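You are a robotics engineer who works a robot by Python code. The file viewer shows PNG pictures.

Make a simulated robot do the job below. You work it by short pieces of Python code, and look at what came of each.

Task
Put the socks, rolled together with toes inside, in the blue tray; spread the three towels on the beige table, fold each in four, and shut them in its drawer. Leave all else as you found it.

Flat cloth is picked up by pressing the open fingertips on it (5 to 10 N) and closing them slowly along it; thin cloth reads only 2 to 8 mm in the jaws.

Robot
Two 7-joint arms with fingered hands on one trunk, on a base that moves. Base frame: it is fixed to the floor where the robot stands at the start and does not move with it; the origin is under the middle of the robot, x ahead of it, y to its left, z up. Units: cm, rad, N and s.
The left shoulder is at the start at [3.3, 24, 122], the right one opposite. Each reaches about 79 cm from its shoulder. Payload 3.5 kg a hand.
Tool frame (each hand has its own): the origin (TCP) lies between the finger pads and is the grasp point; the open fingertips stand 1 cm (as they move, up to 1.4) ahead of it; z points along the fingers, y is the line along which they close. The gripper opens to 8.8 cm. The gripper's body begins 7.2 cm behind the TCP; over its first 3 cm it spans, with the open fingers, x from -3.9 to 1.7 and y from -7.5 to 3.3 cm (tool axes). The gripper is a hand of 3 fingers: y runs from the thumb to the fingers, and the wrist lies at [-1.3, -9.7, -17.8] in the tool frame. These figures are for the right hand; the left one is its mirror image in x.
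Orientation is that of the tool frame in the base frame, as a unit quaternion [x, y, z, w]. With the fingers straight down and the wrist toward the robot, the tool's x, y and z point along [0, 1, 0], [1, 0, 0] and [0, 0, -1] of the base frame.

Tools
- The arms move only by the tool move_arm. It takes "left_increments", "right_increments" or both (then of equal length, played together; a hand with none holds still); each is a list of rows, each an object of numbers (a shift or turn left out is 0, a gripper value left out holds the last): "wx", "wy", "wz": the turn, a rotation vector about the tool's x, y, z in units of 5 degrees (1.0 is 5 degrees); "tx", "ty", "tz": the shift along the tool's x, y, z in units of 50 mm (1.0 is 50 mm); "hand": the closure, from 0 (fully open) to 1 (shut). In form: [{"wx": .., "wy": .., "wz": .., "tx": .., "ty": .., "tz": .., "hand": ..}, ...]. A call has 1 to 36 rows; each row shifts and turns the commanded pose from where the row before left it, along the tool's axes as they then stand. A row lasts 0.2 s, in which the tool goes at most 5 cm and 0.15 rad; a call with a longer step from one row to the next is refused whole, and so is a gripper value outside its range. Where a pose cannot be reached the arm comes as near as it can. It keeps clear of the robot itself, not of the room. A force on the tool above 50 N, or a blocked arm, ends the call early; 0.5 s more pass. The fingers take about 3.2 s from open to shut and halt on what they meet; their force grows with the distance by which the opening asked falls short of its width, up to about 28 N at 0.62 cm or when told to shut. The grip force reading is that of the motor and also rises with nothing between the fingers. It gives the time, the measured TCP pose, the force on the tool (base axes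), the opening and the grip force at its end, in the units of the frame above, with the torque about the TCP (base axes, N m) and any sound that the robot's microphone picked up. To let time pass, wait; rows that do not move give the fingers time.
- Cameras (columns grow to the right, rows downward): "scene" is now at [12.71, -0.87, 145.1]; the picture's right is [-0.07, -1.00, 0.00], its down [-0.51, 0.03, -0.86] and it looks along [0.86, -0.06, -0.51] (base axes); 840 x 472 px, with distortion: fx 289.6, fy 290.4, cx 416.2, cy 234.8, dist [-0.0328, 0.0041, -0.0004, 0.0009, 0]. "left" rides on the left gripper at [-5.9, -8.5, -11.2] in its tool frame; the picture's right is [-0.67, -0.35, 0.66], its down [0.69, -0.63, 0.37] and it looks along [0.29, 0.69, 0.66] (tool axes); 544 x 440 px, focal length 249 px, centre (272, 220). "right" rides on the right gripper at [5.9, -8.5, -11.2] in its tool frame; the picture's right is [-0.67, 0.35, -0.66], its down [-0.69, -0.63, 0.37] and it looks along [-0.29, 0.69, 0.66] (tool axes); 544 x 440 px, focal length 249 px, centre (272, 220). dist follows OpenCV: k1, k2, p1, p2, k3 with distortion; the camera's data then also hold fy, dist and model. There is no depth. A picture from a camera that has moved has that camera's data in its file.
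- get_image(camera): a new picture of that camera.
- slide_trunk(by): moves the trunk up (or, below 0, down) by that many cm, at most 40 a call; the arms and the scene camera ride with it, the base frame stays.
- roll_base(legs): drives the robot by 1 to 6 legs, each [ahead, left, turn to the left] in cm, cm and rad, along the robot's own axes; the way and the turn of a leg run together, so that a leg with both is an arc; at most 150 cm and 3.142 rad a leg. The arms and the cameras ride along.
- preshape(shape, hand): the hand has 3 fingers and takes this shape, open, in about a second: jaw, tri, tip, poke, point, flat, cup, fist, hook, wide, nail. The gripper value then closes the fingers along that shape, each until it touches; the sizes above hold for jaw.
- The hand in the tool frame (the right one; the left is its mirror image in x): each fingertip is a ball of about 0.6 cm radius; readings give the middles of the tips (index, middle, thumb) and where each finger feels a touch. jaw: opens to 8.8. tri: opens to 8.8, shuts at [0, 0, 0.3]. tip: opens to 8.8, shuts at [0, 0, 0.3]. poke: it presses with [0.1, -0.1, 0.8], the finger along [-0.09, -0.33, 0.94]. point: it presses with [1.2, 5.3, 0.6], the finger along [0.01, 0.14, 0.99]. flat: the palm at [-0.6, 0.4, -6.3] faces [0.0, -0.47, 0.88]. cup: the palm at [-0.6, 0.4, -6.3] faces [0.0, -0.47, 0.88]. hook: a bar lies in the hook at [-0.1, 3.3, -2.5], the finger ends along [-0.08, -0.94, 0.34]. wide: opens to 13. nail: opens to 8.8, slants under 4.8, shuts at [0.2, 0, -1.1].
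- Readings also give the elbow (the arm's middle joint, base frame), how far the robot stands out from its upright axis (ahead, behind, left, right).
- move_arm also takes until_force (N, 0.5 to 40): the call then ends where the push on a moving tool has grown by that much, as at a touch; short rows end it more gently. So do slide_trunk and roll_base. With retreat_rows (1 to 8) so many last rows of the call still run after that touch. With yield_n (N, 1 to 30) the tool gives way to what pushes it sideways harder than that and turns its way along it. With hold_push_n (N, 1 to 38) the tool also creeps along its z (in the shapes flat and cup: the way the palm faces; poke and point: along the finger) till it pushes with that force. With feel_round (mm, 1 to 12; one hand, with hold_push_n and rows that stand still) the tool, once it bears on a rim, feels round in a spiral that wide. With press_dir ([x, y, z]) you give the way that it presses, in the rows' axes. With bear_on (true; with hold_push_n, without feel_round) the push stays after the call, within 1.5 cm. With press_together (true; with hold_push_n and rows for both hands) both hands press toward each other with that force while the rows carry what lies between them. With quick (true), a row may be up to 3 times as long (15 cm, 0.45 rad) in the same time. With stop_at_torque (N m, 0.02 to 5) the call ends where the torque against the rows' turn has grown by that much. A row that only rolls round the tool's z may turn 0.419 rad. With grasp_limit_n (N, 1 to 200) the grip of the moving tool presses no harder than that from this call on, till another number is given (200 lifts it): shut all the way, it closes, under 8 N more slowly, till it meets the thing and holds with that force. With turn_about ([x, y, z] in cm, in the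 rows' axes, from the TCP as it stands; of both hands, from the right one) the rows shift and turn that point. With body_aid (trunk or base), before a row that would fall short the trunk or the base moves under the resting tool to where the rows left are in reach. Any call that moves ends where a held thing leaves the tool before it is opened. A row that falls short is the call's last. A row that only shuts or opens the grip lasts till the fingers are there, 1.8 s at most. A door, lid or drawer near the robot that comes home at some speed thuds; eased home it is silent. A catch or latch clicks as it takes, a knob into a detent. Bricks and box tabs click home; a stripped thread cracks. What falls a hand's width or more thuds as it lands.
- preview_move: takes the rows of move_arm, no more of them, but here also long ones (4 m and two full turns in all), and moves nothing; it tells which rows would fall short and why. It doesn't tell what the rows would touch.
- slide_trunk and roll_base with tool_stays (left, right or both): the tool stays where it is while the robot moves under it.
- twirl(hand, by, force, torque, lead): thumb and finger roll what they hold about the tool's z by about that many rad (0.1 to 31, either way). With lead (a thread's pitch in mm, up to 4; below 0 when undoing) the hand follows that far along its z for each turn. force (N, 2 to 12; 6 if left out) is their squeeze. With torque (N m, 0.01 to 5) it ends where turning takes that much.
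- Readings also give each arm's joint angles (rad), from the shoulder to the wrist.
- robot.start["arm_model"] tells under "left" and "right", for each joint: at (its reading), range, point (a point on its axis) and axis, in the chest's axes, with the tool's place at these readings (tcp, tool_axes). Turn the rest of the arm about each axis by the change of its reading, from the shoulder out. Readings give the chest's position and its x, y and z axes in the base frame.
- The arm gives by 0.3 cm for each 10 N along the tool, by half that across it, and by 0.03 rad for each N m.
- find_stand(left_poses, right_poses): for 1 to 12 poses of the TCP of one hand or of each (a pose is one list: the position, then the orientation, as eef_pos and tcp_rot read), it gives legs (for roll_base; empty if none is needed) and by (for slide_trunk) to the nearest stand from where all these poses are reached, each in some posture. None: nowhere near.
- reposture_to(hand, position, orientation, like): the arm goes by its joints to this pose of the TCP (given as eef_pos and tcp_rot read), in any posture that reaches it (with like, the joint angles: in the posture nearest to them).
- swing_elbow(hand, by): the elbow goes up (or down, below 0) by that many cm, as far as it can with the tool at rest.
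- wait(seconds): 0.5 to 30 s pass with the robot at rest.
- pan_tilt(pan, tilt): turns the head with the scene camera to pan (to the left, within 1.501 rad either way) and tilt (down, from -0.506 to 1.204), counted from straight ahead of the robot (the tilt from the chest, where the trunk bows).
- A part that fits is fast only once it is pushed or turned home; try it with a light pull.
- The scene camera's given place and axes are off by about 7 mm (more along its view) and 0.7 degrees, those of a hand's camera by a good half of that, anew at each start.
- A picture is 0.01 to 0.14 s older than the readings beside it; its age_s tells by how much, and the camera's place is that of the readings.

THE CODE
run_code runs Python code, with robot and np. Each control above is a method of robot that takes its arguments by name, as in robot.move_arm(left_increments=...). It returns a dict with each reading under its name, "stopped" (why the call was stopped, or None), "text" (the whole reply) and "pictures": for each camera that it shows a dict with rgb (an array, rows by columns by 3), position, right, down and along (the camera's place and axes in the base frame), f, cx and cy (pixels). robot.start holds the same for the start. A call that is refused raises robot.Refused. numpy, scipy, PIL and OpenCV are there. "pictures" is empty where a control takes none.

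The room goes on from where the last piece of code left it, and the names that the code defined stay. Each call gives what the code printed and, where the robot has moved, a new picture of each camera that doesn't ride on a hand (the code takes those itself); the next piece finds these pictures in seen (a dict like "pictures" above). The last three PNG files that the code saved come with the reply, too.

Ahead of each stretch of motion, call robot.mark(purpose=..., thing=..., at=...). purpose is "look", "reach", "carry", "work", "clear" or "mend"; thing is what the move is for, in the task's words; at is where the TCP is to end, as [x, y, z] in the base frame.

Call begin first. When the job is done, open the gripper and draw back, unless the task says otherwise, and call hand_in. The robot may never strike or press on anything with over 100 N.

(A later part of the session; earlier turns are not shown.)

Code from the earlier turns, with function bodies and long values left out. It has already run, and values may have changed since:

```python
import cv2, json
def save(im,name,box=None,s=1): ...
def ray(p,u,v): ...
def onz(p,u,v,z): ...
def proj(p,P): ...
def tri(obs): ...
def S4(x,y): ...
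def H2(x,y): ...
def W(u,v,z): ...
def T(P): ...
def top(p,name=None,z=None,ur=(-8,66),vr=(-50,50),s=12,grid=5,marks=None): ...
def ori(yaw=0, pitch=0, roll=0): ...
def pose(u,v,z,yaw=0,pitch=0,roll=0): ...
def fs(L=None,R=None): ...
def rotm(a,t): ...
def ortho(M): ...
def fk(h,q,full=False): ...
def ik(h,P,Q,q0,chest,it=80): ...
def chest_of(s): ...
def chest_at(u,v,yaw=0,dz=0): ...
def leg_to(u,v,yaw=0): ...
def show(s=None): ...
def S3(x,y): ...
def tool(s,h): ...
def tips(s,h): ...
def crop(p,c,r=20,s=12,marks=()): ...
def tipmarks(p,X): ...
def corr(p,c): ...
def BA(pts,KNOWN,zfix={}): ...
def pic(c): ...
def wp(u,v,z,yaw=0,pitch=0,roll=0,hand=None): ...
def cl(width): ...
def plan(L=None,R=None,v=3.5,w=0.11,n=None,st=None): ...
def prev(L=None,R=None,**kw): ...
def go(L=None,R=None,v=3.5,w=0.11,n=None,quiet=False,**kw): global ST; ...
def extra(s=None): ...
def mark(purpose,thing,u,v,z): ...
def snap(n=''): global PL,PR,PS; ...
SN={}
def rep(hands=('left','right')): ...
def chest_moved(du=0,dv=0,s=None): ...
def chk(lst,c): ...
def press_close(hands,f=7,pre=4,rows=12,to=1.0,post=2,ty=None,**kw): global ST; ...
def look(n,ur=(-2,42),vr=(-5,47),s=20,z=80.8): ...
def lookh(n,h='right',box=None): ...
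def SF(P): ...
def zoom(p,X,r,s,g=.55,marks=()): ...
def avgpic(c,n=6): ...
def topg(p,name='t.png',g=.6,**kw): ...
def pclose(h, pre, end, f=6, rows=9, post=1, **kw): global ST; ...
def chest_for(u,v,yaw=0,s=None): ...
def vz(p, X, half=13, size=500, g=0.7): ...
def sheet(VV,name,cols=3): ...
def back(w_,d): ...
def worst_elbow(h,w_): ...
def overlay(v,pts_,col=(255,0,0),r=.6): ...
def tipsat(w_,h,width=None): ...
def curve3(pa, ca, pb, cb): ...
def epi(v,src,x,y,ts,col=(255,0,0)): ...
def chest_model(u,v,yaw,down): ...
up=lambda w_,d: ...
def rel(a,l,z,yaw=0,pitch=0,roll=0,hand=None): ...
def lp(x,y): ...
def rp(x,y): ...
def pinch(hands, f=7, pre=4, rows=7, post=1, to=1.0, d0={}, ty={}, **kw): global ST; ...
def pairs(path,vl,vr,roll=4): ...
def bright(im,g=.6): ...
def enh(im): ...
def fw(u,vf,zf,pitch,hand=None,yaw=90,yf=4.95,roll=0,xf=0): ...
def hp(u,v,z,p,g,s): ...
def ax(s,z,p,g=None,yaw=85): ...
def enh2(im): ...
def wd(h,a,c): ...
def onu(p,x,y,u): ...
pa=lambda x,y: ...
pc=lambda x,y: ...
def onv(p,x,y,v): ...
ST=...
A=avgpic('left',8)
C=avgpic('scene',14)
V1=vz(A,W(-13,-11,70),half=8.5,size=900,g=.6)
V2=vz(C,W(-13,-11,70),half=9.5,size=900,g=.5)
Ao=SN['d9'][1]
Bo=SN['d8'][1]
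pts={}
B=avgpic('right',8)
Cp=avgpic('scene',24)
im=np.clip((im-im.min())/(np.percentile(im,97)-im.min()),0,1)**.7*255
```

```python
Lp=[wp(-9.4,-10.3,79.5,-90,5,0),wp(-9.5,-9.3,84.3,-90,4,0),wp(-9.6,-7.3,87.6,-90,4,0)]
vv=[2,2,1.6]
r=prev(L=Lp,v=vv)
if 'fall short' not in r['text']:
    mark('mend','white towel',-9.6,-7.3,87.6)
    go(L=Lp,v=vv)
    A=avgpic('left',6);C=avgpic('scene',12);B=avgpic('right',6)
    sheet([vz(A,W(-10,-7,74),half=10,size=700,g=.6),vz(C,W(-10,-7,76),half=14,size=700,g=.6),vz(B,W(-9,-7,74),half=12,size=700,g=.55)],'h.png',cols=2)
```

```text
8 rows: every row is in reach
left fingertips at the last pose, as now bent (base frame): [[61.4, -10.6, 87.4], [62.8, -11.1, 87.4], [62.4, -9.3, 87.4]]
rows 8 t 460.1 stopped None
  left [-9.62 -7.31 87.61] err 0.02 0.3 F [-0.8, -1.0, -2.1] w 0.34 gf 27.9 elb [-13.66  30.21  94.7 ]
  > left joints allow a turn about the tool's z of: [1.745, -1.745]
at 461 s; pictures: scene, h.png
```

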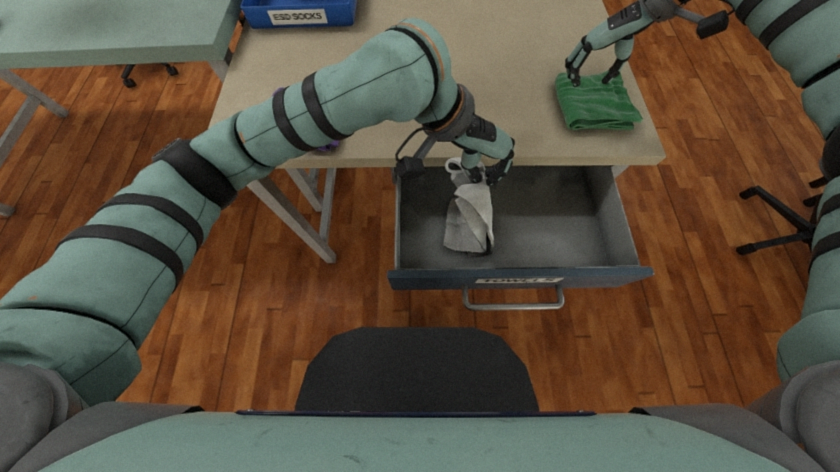

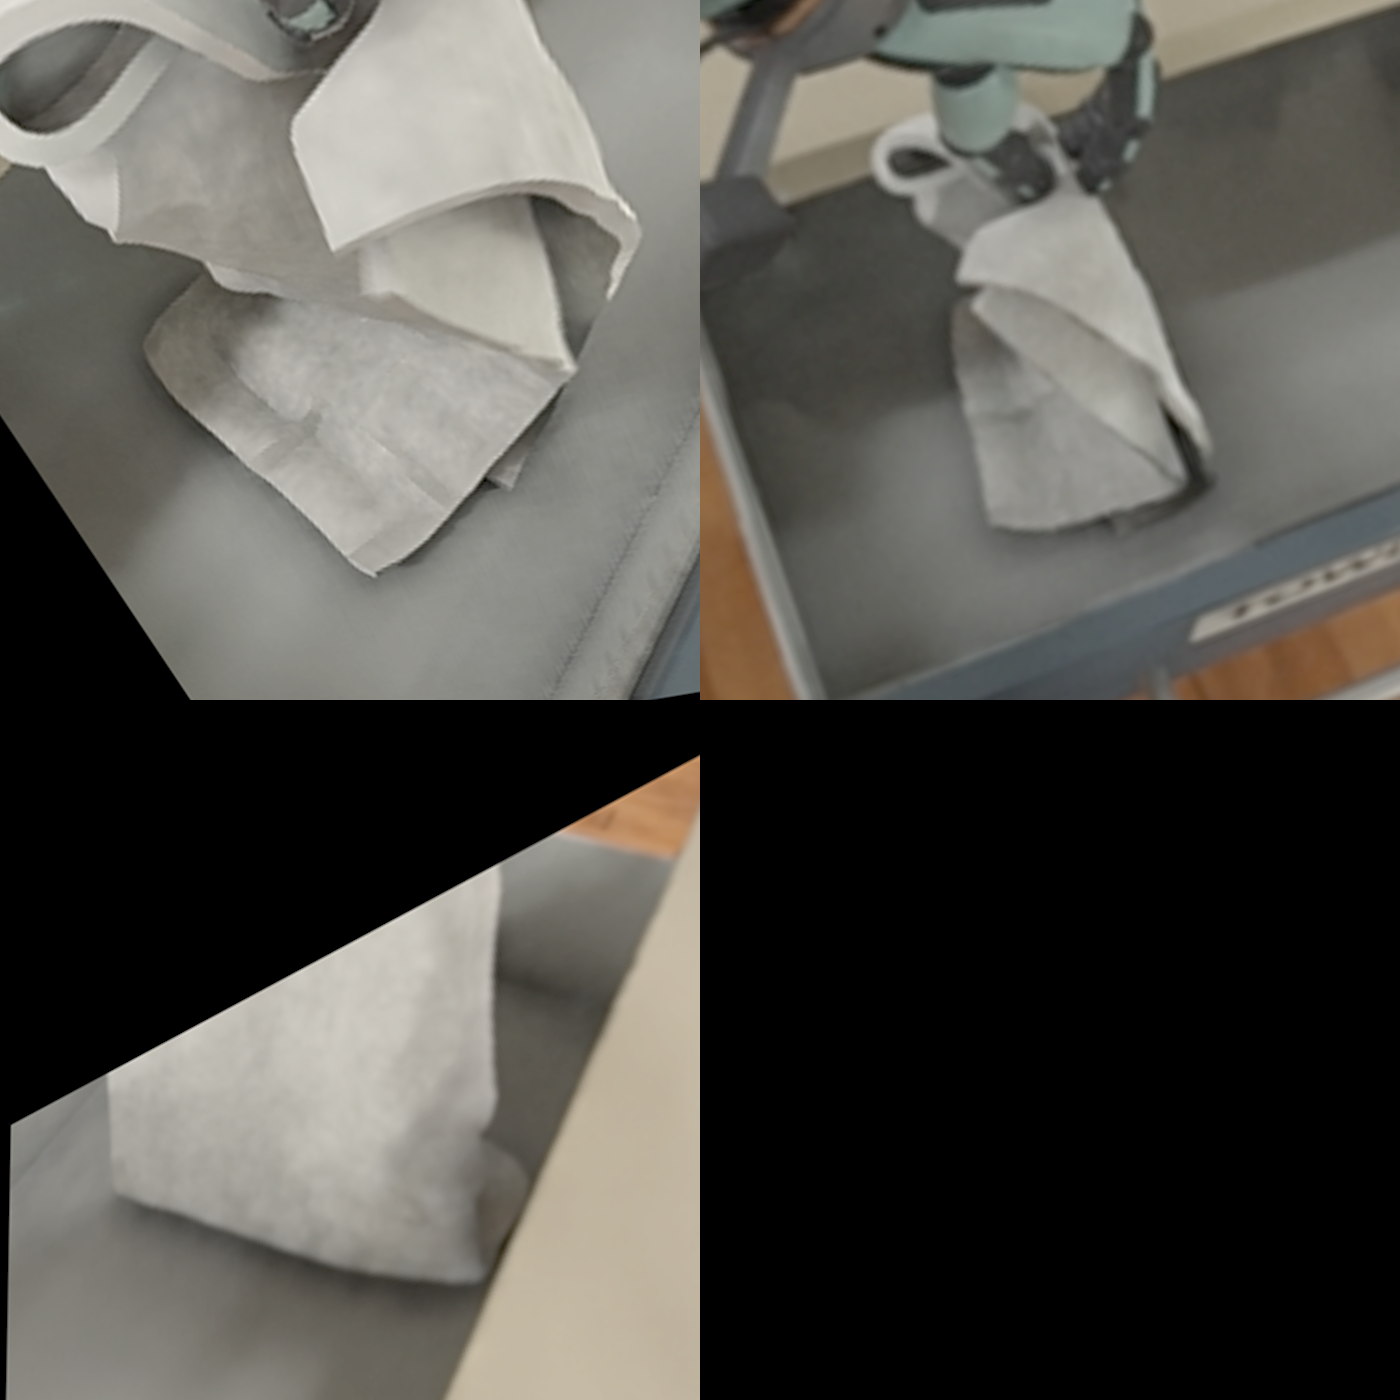

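```python
save(bright(A['rgb'][170:440,150:480],.8),'l.png',s=4)
V1=vz(A,W(-10,-6,81),half=9,size=800,g=.7);V2=vz(avgpic('scene',20),W(-10,-6,79),half=13,size=800,g=.6)
sheet([V1,V2],'h.png',cols=2)
print(T(A['position']),ST['left_fingertips'])
```

```text
[-15.76   2.08  98.25] [[-0.65, 0.92, 0.41], [1.05, 0.99, 0.41], [0.18, -0.54, 0.1]]
at 461 s; pictures: l.png, h.png
```

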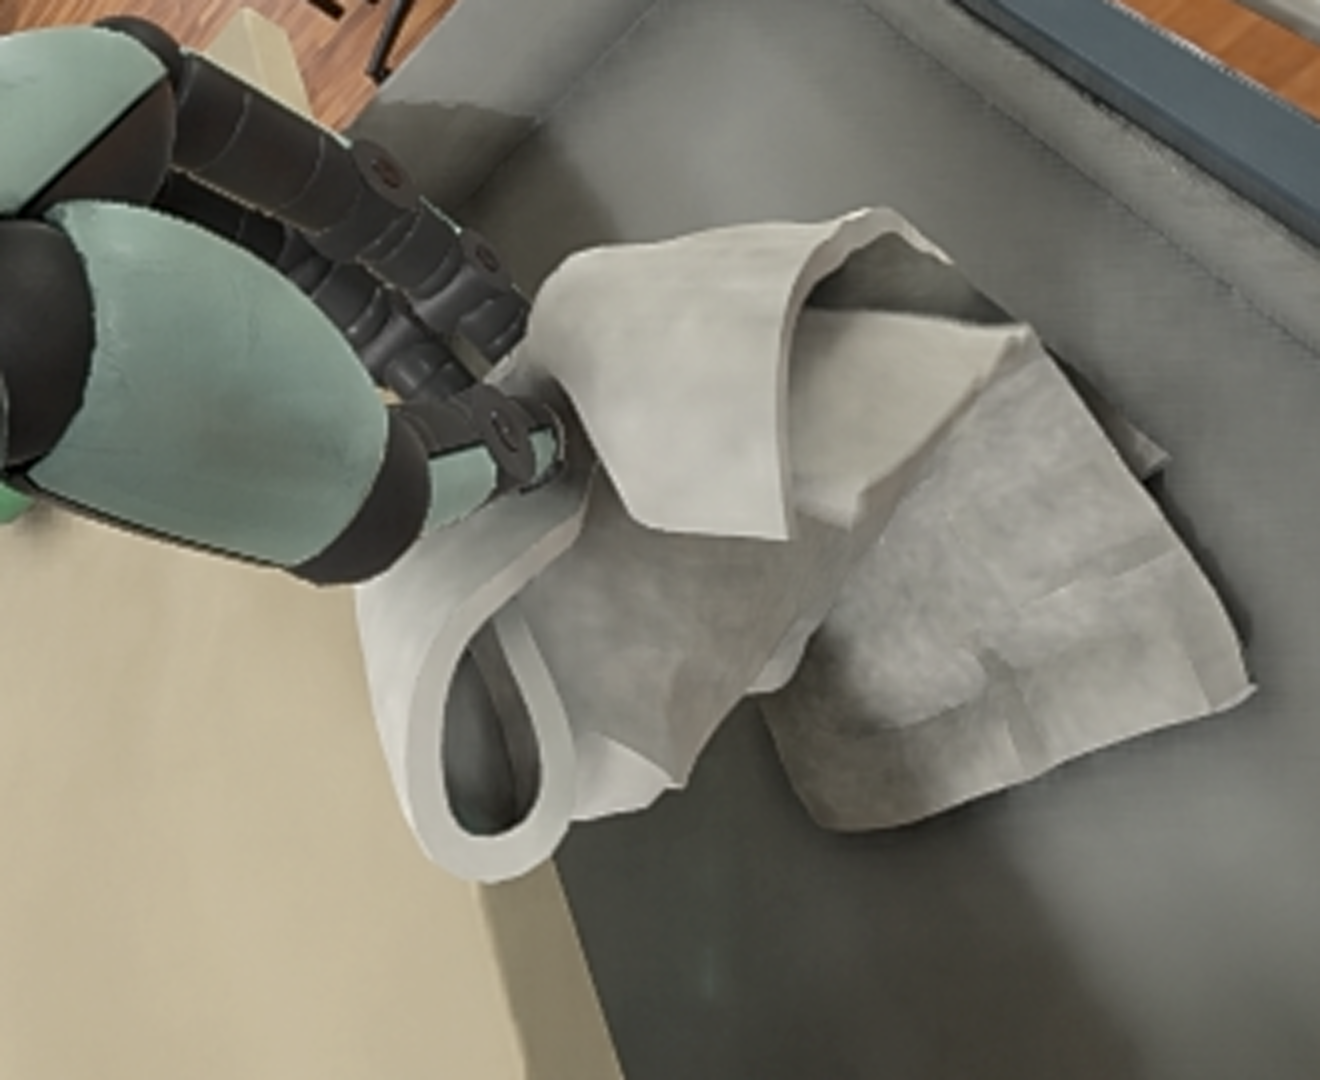

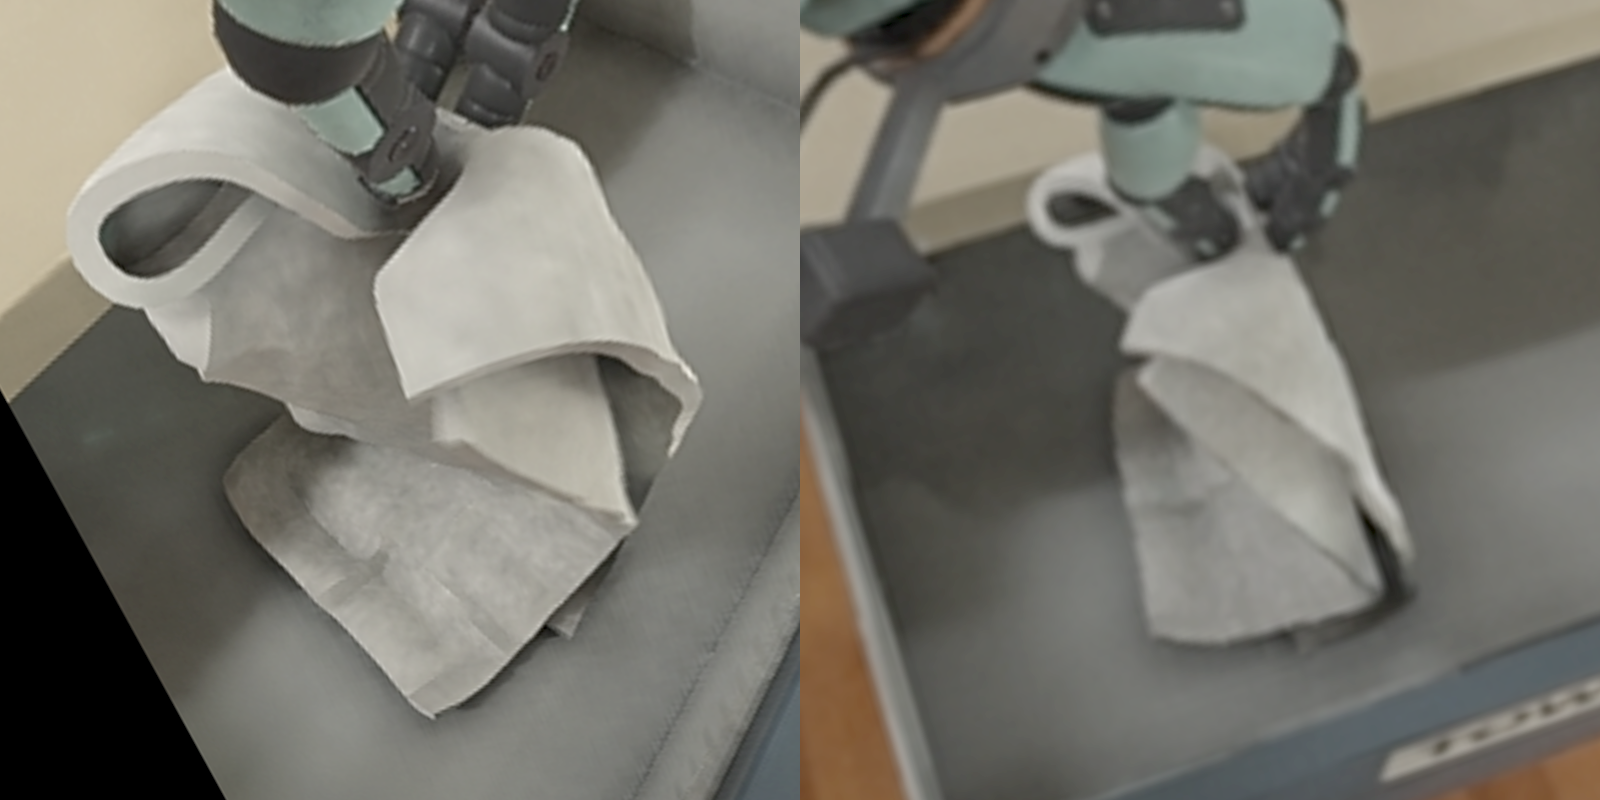

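```python
for n_,a,b in [('kink low',(635,522),(582,595)),('tip left',(440,440),(338,372)),('L1 corner',(408,397),(322,350)),('L1 side',(700,390),(590,520)),('edge up',(600,358),(555,497)),('L3 corner',(432,716),(350,634)),('L4 corner',(570,637),(503,648)),('L3 far',(226,485),(315,415)),('loop',(100,290),(232,225)),('tube kink',(205,378),(280,275))]:
    P,e=tri([(V1,*a),(V2,*b)]);print(n_,T(P),e)
```

```text
kink low [-15.78 -10.86  71.74] [array([0.4, 6. ]), array([ 2.7, -4.7])]
tip left [-12.71  -3.17  86.84] [array([-1.7, -9.7]), array([-1.9,  4.9])]
L1 corner [-12.32  -2.94  87.77] [array([-0.3, -1.1]), array([-0.1,  0.6])]
L1 side [-15.85 -10.31  79.96] [array([ 7.5, 27.2]), array([  6.2, -20.7])]
edge up [-13.82 -10.07  78.99] [array([17.9, 43.7]), array([  5.8, -36.7])]
L3 corner [-13.55  -2.78  69.15] [array([-0.1,  0.3]), array([ 0.2, -0.1])]
L4 corner [-15.79  -7.86  68.34] [array([ 0.5, -3.8]), array([-2.3,  2.5])]
L3 far [-2.88 -5.08 67.29] [array([ 6.2, 17.6]), array([  3.3, -17. ])]
loop [-7.33 -1.93 87.39] [array([1.7, 0.9]), array([-0.6, -0.8])]
tube kink [-7.16 -3.15 83.42] [array([ -6.1, -10.1]), array([0.2, 7.6])]
at 461 s; pictures: none, as the robot has not moved
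```

```python
Lp=[wp(-9.6,-8.2,91.3,-90,4,0)]
r=prev(L=Lp,v=1.0)
if 'fall short' not in r['text']:
    mark('mend','white towel',-9.6,-8.2,91.3)
    go(L=Lp,v=1.0)
    A=avgpic('left',6);C=avgpic('scene',14);B=avgpic('right',6)
    V1=vz(A,W(-10,-8,78),half=9,size=700,g=.7);V2=vz(C,W(-10,-7,79),half=14,size=700,g=.6);V3=vz(B,W(-9,-8,73),half=12,size=700,g=.55)
    sheet([V1,V2,V3],'h.png',cols=2)
```

```text
4 rows: every row is in reach
left fingertips at the last pose, as now bent (base frame): [[61.2, -11.4, 90.9], [62.7, -11.9, 90.9], [62.3, -10.1, 91.1]]
rows 4 t 461.9 stopped None
  left [-9.57 -8.24 91.29] err 0.05 0.3 F [-0.6, 0.9, -2.3] w 0.34 gf 27.5 elb [-12.21  29.05  97.7 ]
  > left joints allow a turn about the tool's z of: [1.571, -2.094]
at 463 s; pictures: scene, h.png
```

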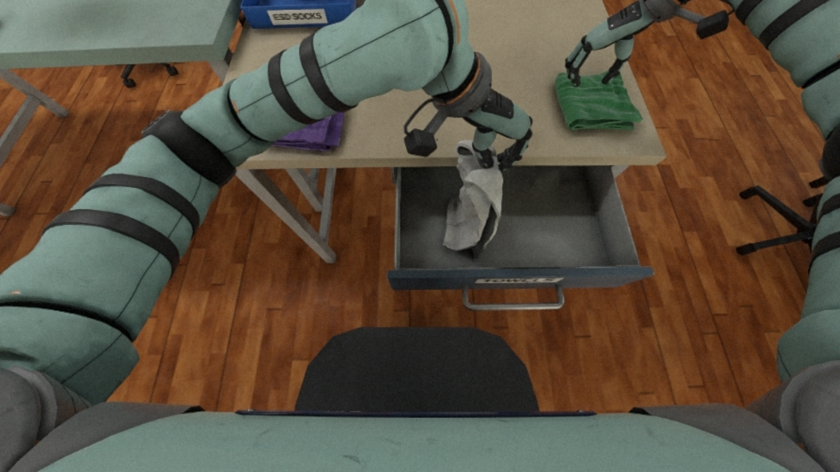

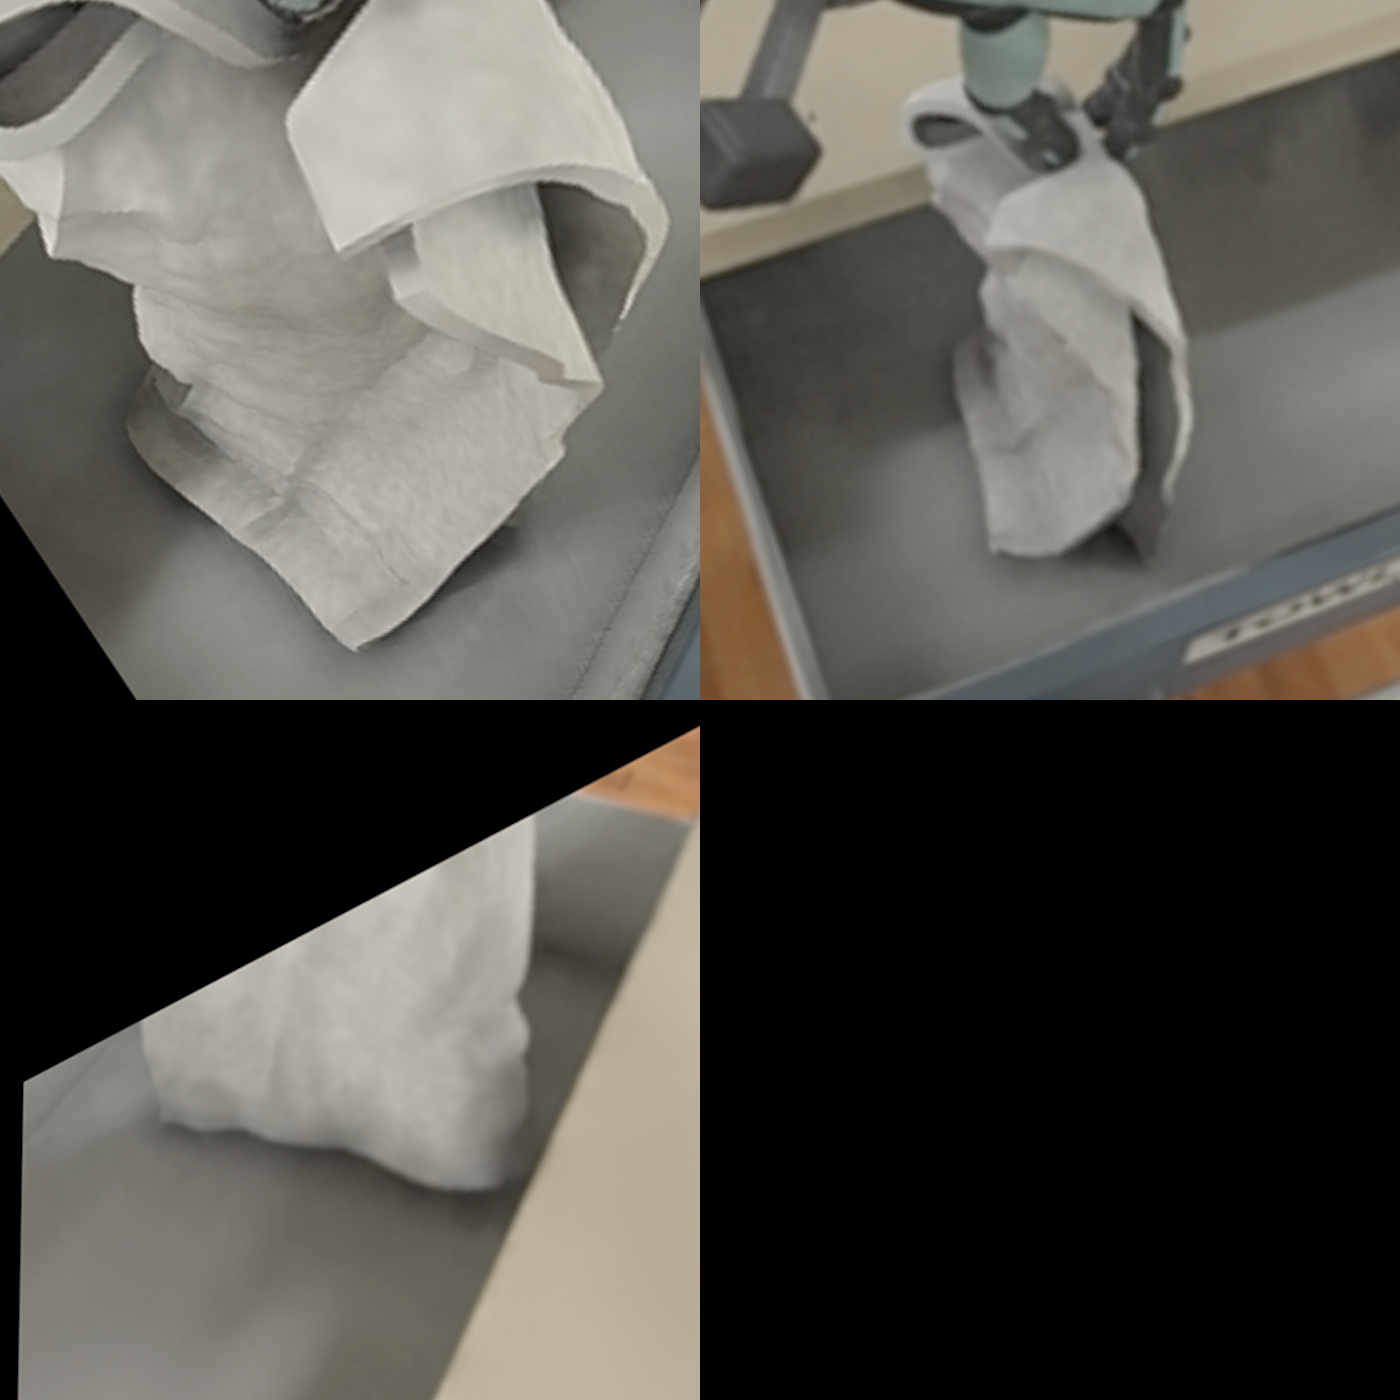

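```python
import inspect
rep()
snap('w0')
```

```text
t 461.9 stopped None
  left [-9.57 -8.24 91.29] F [-0.6, 0.9, -2.3] w 0.34 gf 27.5 tips [[-0.65, 0.92, 0.41], [1.05, 0.99, 0.41], [0.18, -0.54, 0.1]]
  right [  9.88 -28.45  88.29] F [-0.9, 0.2, -0.4] w 3.34 gf 0.0 tips [[0.43, 2.31, 0.28], [-0.86, 2.3, 0.41], [-0.02, -2.27, 0.22]]
  > left joints allow a turn about the tool's z of: [1.571, -2.094]
at 463 s; pictures: none, as the robot has not moved
```

```python
PS=avgpic('scene',6);PL=avgpic('left',4);PR=avgpic('right',4)
save(bright(PS['rgb'],.8),'a.png',s=1.6)
save(np.hstack([bright(PL['rgb'],.8),bright(PR['rgb'],.8)]),'b.png',s=1.3)
X=W(-9,-8,76)
sheet([vz(PS,X,20,600),vz(PR,X,20,600),vz(PL,X,20,600)],'c.png')
print(T(PS['position']),T(PL['position']),T(PR['position']))
```

```text
(p, name=None, z=None, ur=(-8, 66), vr=(-50, 50), s=12, grid=5, marks=None)
[-33.2    2.49 124.95] [-15.69   1.04 102.03] [  2.66 -33.09 100.94]
at 463 s; pictures: a.png, b.png, c.png
```

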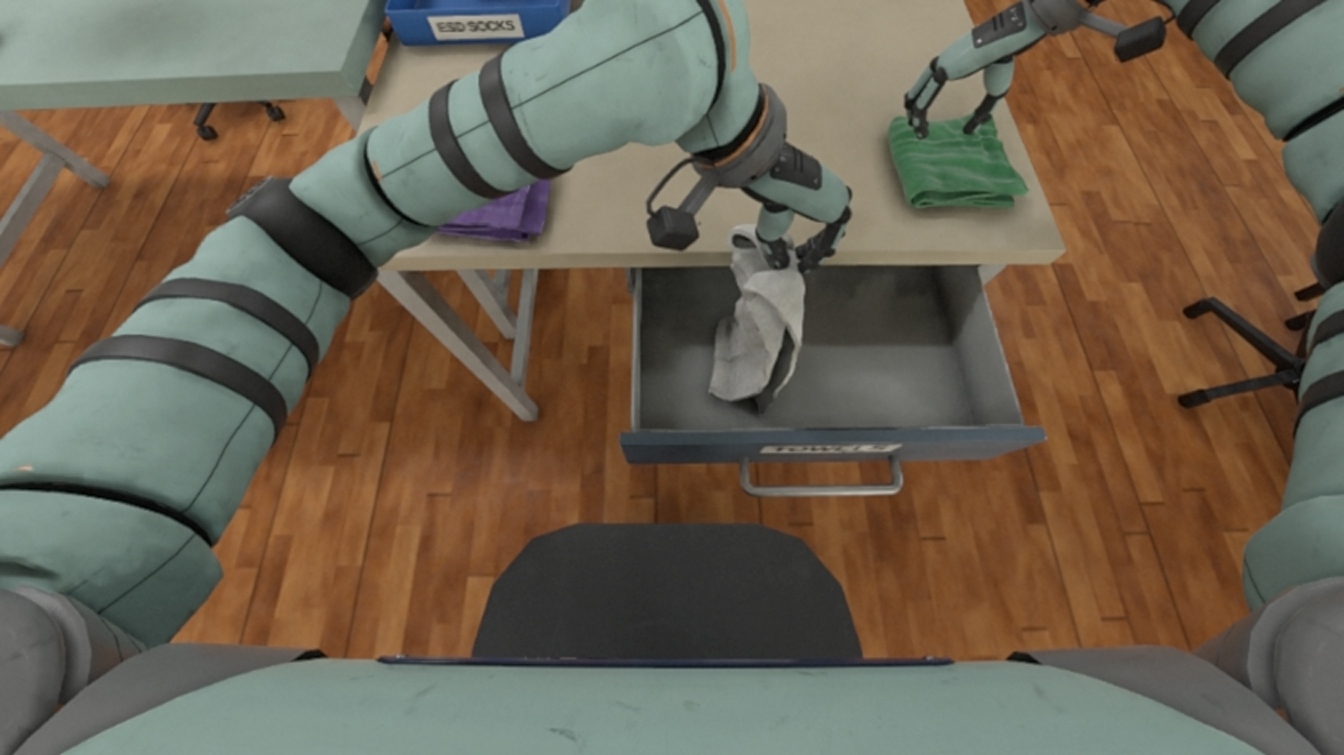

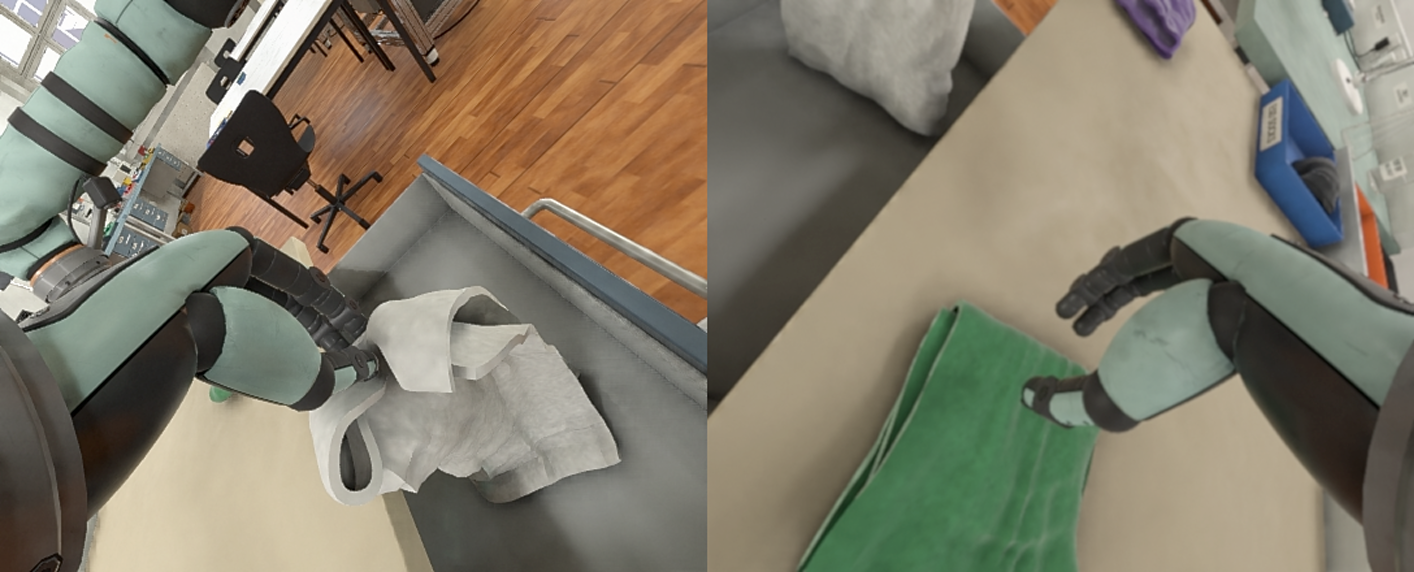

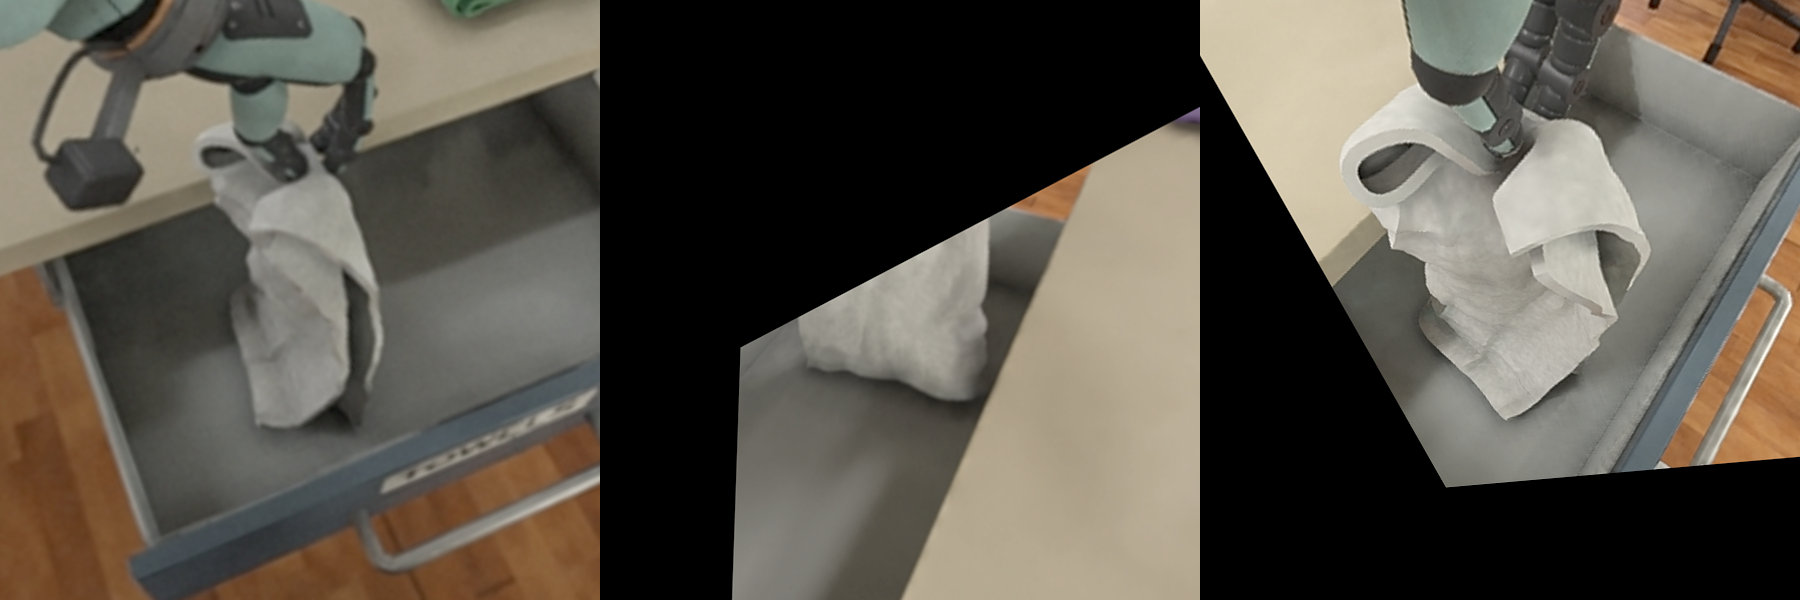

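```python
X=W(-9.5,-6,87)
A=vz(PS,X,12,800,.9);B=vz(PL,X,10,800,1.2)
sheet([A,B],'c.png',2)
```

```text
at 463 s; pictures: c.png
```

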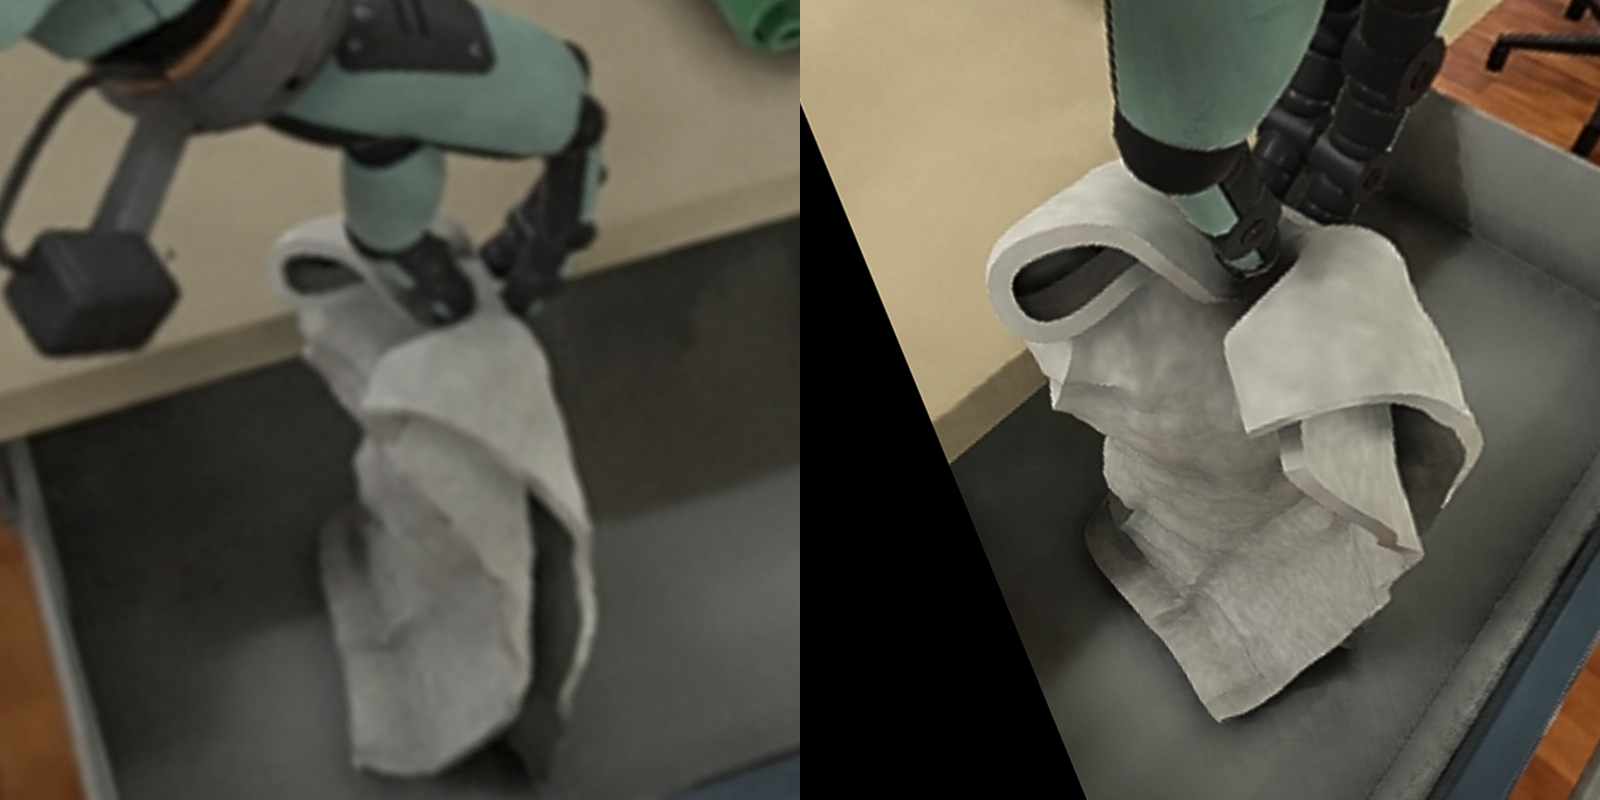

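```python
for nm,a,b in [('L1',(365,408),(448,432)),('kink',(357,458),(488,470)),('L2?',(527,535),(618,552)),('L3',(357,768),(420,720)),('outer ridge',(588,530),(682,440)),('ring',(275,265),(190,280)),('L4',(545,785),(555,650))]:
    X,e=tri([(A,*a),(B,*b)]);print(nm,T(X),e)
print(T(tips(ST,'left')[0]),T(tips(ST,'left')[1]),T(tips(ST,'left')[2]))
print(list(SN.keys())[-25:])
```

```text
L1 [-12.38  -3.97  91.58] [array([-1.2,  2.6]), array([-0. , -4.5])]
kink [-13.56  -3.51  91.7 ] [array([ 4.5, -8.5]), array([-0.5, 15.5])]
L2? [-15.44  -7.12  86.85] [array([-19.2,  21.5]), array([  8.6, -34.8])]
L3 [-13.4   -2.89  68.52] [array([ 0.5, -0.3]), array([-0.3,  0.5])]
outer ridge [-15.42  -9.6   86.96] [array([ 0.9, -2. ]), array([0.1, 2.6])]
ring [-6.89 -3.15 91.78] [array([-3. , -4.7]), array([7.1, 4.9])]
L4 [-16.13  -9.62  67.35] [array([-0.7,  0.6]), array([ 0.3, -0.8])]
[-10.22  -9.18  90.94] [-8.52 -9.25 90.94] [-9.39 -7.71 91.16]
['p_f2f', 'g0', 'g_far', 'g_pinch', 'g_f1a', 'g_f1b', 'g_f1c', 'g_f2b', 'g_f2c', 'g_f2d', 'g_f2e', 'g_f2f', 'g_f2g', 'd0', 'd1', 'd2', 'd3', 'd4', 'd5', 'd6', 'd7', 'd8', 'd9', 'd10', 'w0']
at 463 s; pictures: none, as the robot has not moved
```

```python
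VV=[]
for k in ['d6','d7','d8','d9']:
    ps,pl,pr,st=SN[k];print(k,st['time_s'],T(st['left_eef_pos']),st['left_width'])
    VV.append(vz(ps,W(-10,-12,70),14,450,.7))
for k in ['d6','d7','d8','d9']:
    ps,pl,pr,st=SN[k]
    VV.append(vz(pl,W(-10,-12,70),14,450,.9))
sheet(VV,'c.png',4)
```

```text
d6 431.9 [ 5.46 -6.56 95.46] 0.65
d7 437.9 [-10.1    0.21  83.45] 0.61
d8 442.0 [-10.14 -13.43  70.26] 0.53
d9 445.2 [-10.02  -6.97  86.44] 3.42
at 463 s; pictures: c.png
```

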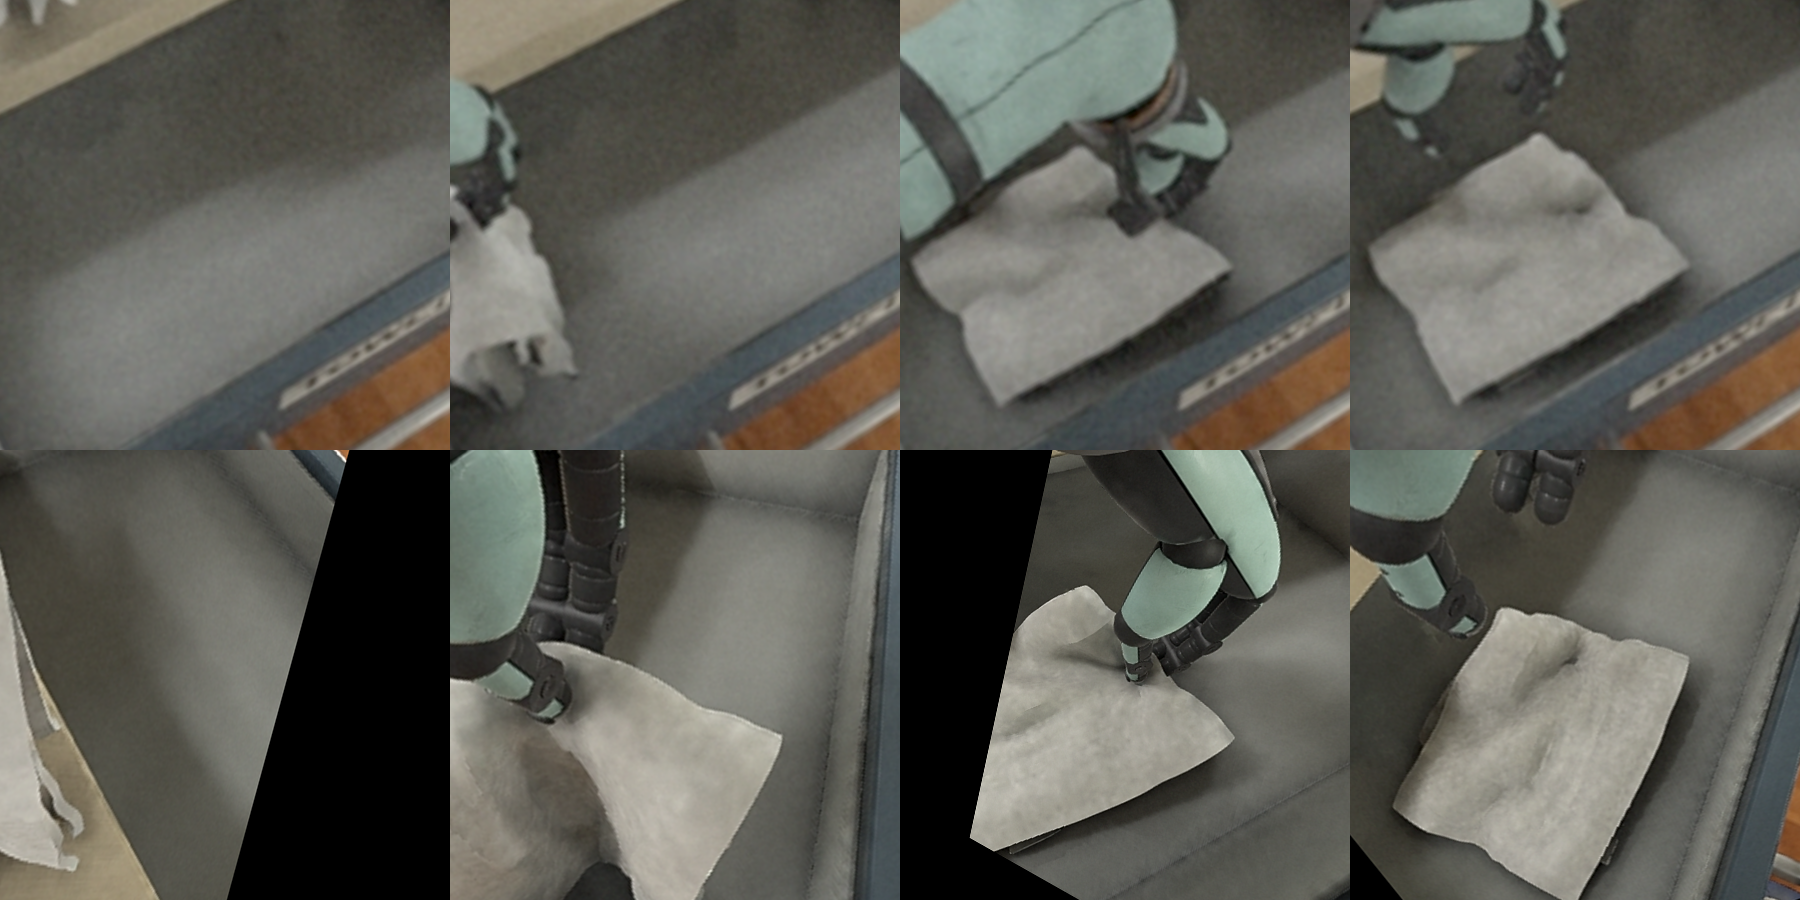

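```python
Lp=[wp(-9.8,-6.5,96.3,-90,4),wp(-10,0.5,97,-90,4),wp(-10,-0.8,93.5,-90,4),wp(-10,-4.3,89,-90,5),wp(-10,-9.5,83.3,-90,6),wp(-10,-15,77.8,-90,6)]
r=prev(L=Lp,v=2.0)
if 'fall short' not in r['text'] or 'No row' in r['text'] or True:
    print(r['text'])
```

```text
19 rows: every row is in reach
left fingertips at the last pose, as now bent (base frame): [[59.0, -17.9, 77.5], [60.6, -18.4, 77.5], [60.1, -16.6, 77.6]]
every row is in reach
left fingertips at the last pose, as now bent (base frame): [[59.0, -17.9, 77.5], [60.6, -18.4, 77.5], [60.1, -16.6, 77.6]]
at 463 s; pictures: scene
```

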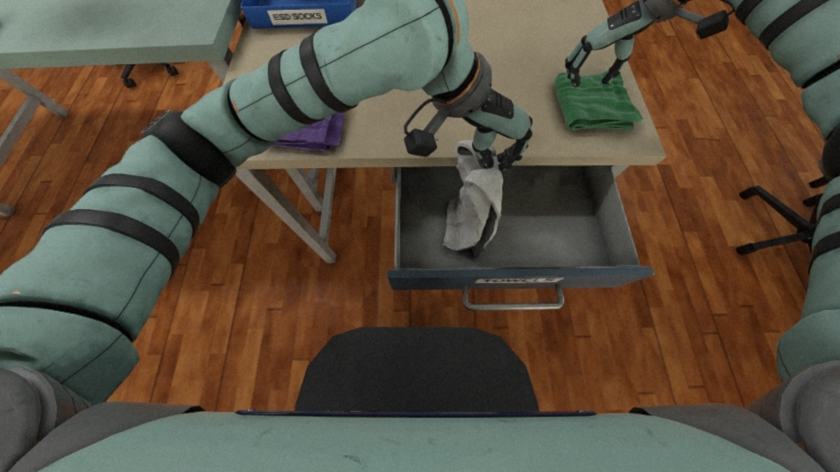

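```python
mark('mend','white towel',-10,-15,77.8)
go(L=Lp,v=2.0);snap('w1')
X=W(-10,-8,71)
A=vz(PS,X,16,750,.7);B=vz(PL,X,16,750,.9)
sheet([A,B],'c.png',2)
```

```text
rows 19 t 466.7 stopped None
  left [-10.01 -15.04  77.75] err 0.06 0.2 F [-3.6, 0.9, -1.4] w 0.34 gf 27.9 elb [-17.15  23.57  88.9 ]
  > left joints allow a turn about the tool's z of: [1.396, -1.396]
at 467 s; pictures: scene, c.png
```

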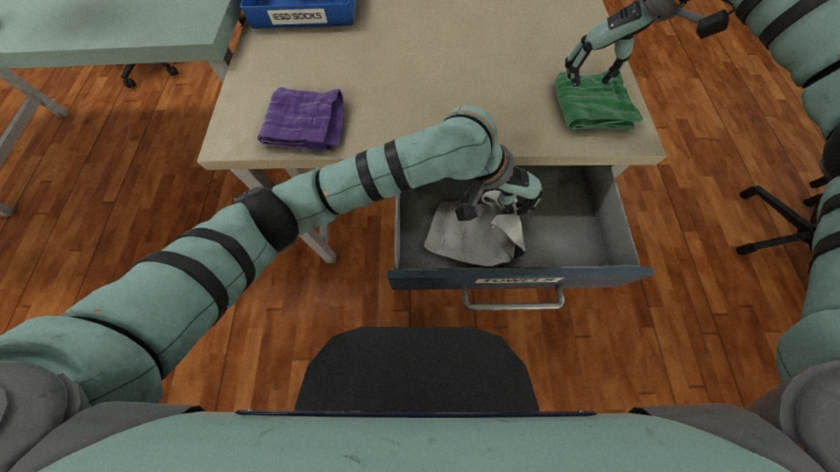

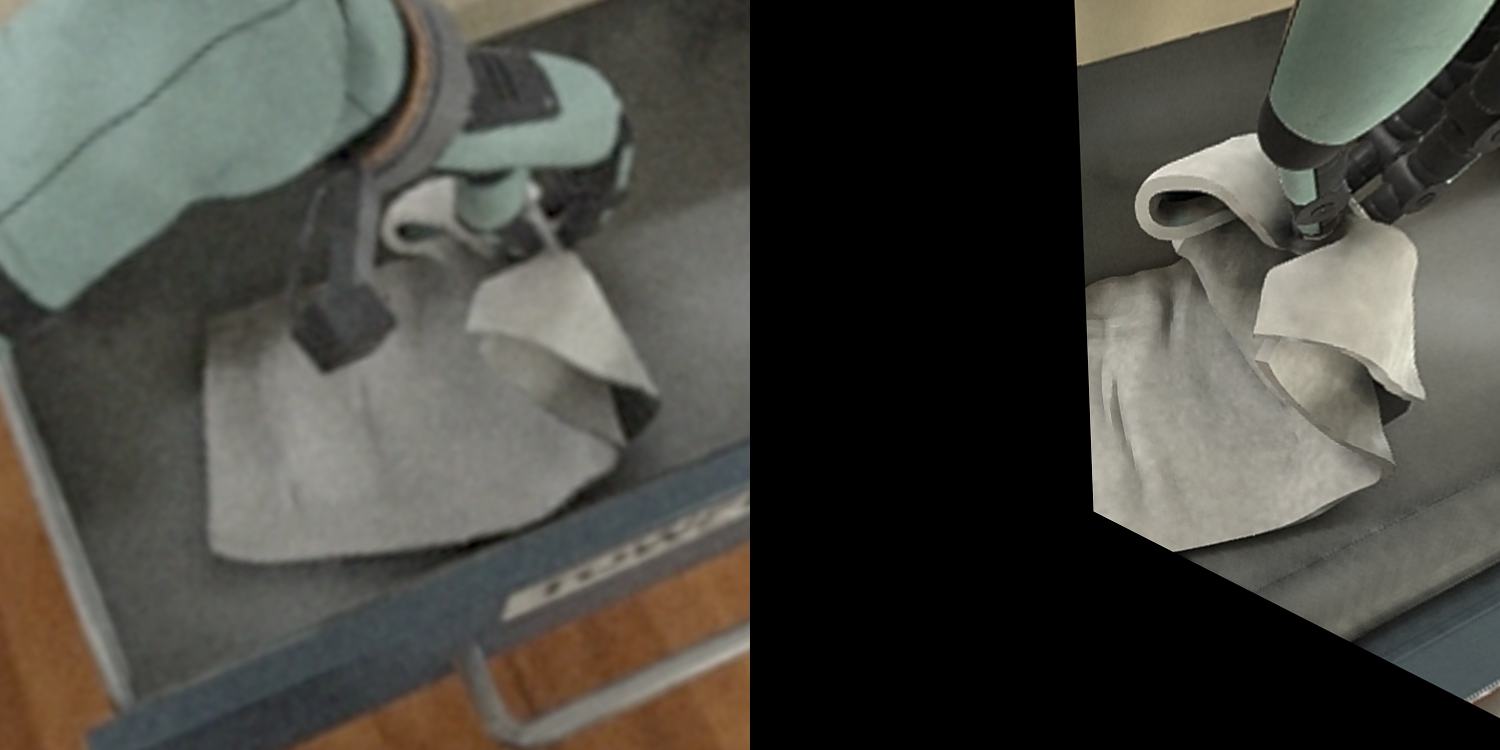

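```python
PS=avgpic('scene',8);A=vz(PS,X,16,750,.7)
for nm,a,z in [('L3',(213,555),68.0),('far corner',(207,320),68.6),('near edge',(420,555),68.2),('near edge2',(520,520),68.2),('far edge',(290,292),68.6)]:
    print(nm,T(onz(A,*a,z)))
for nm,a,b in [('L1',(470,328),(505,332)),('L2',(483,343),(507,358)),('outer ridge',(658,395),(673,397)),('inner ridge',(624,445),(643,462)),('ring',(383,228),(386,205))]:
    Y,e=tri([(A,*a),(B,*b)]);print(nm,T(Y),e)
im=top(PS,None,67.8,(-24,4),(-26,10),28,2);save(bright(im,.7),'a.png')
```

```text
L3 [-13.62   1.15  68.  ]
far corner [-3.35 -2.66 68.6 ]
near edge [-17.28  -6.83  68.2 ]
near edge2 [-17.63 -11.39  68.2 ]
far edge [-3.56 -6.65 68.6 ]
L1 [-12.53 -10.86  77.44] [array([0. , 1.4]), array([ 0.1, -1.9])]
L2 [-12.7  -11.42  75.75] [array([-0.8,  4.1]), array([ 1.3, -5.1])]
outer ridge [-15.94 -18.36  71.76] [array([ 0.6, -3.2]), array([-0.9,  3.3])]
inner ridge [-17.49 -15.84  71.78] [array([-0.4,  0.9]), array([ 0.5, -0.9])]
ring [-6.79 -9.8  76.95] [array([-0.5, -0. ]), array([0.6, 0. ])]
at 467 s; pictures: a.png
```

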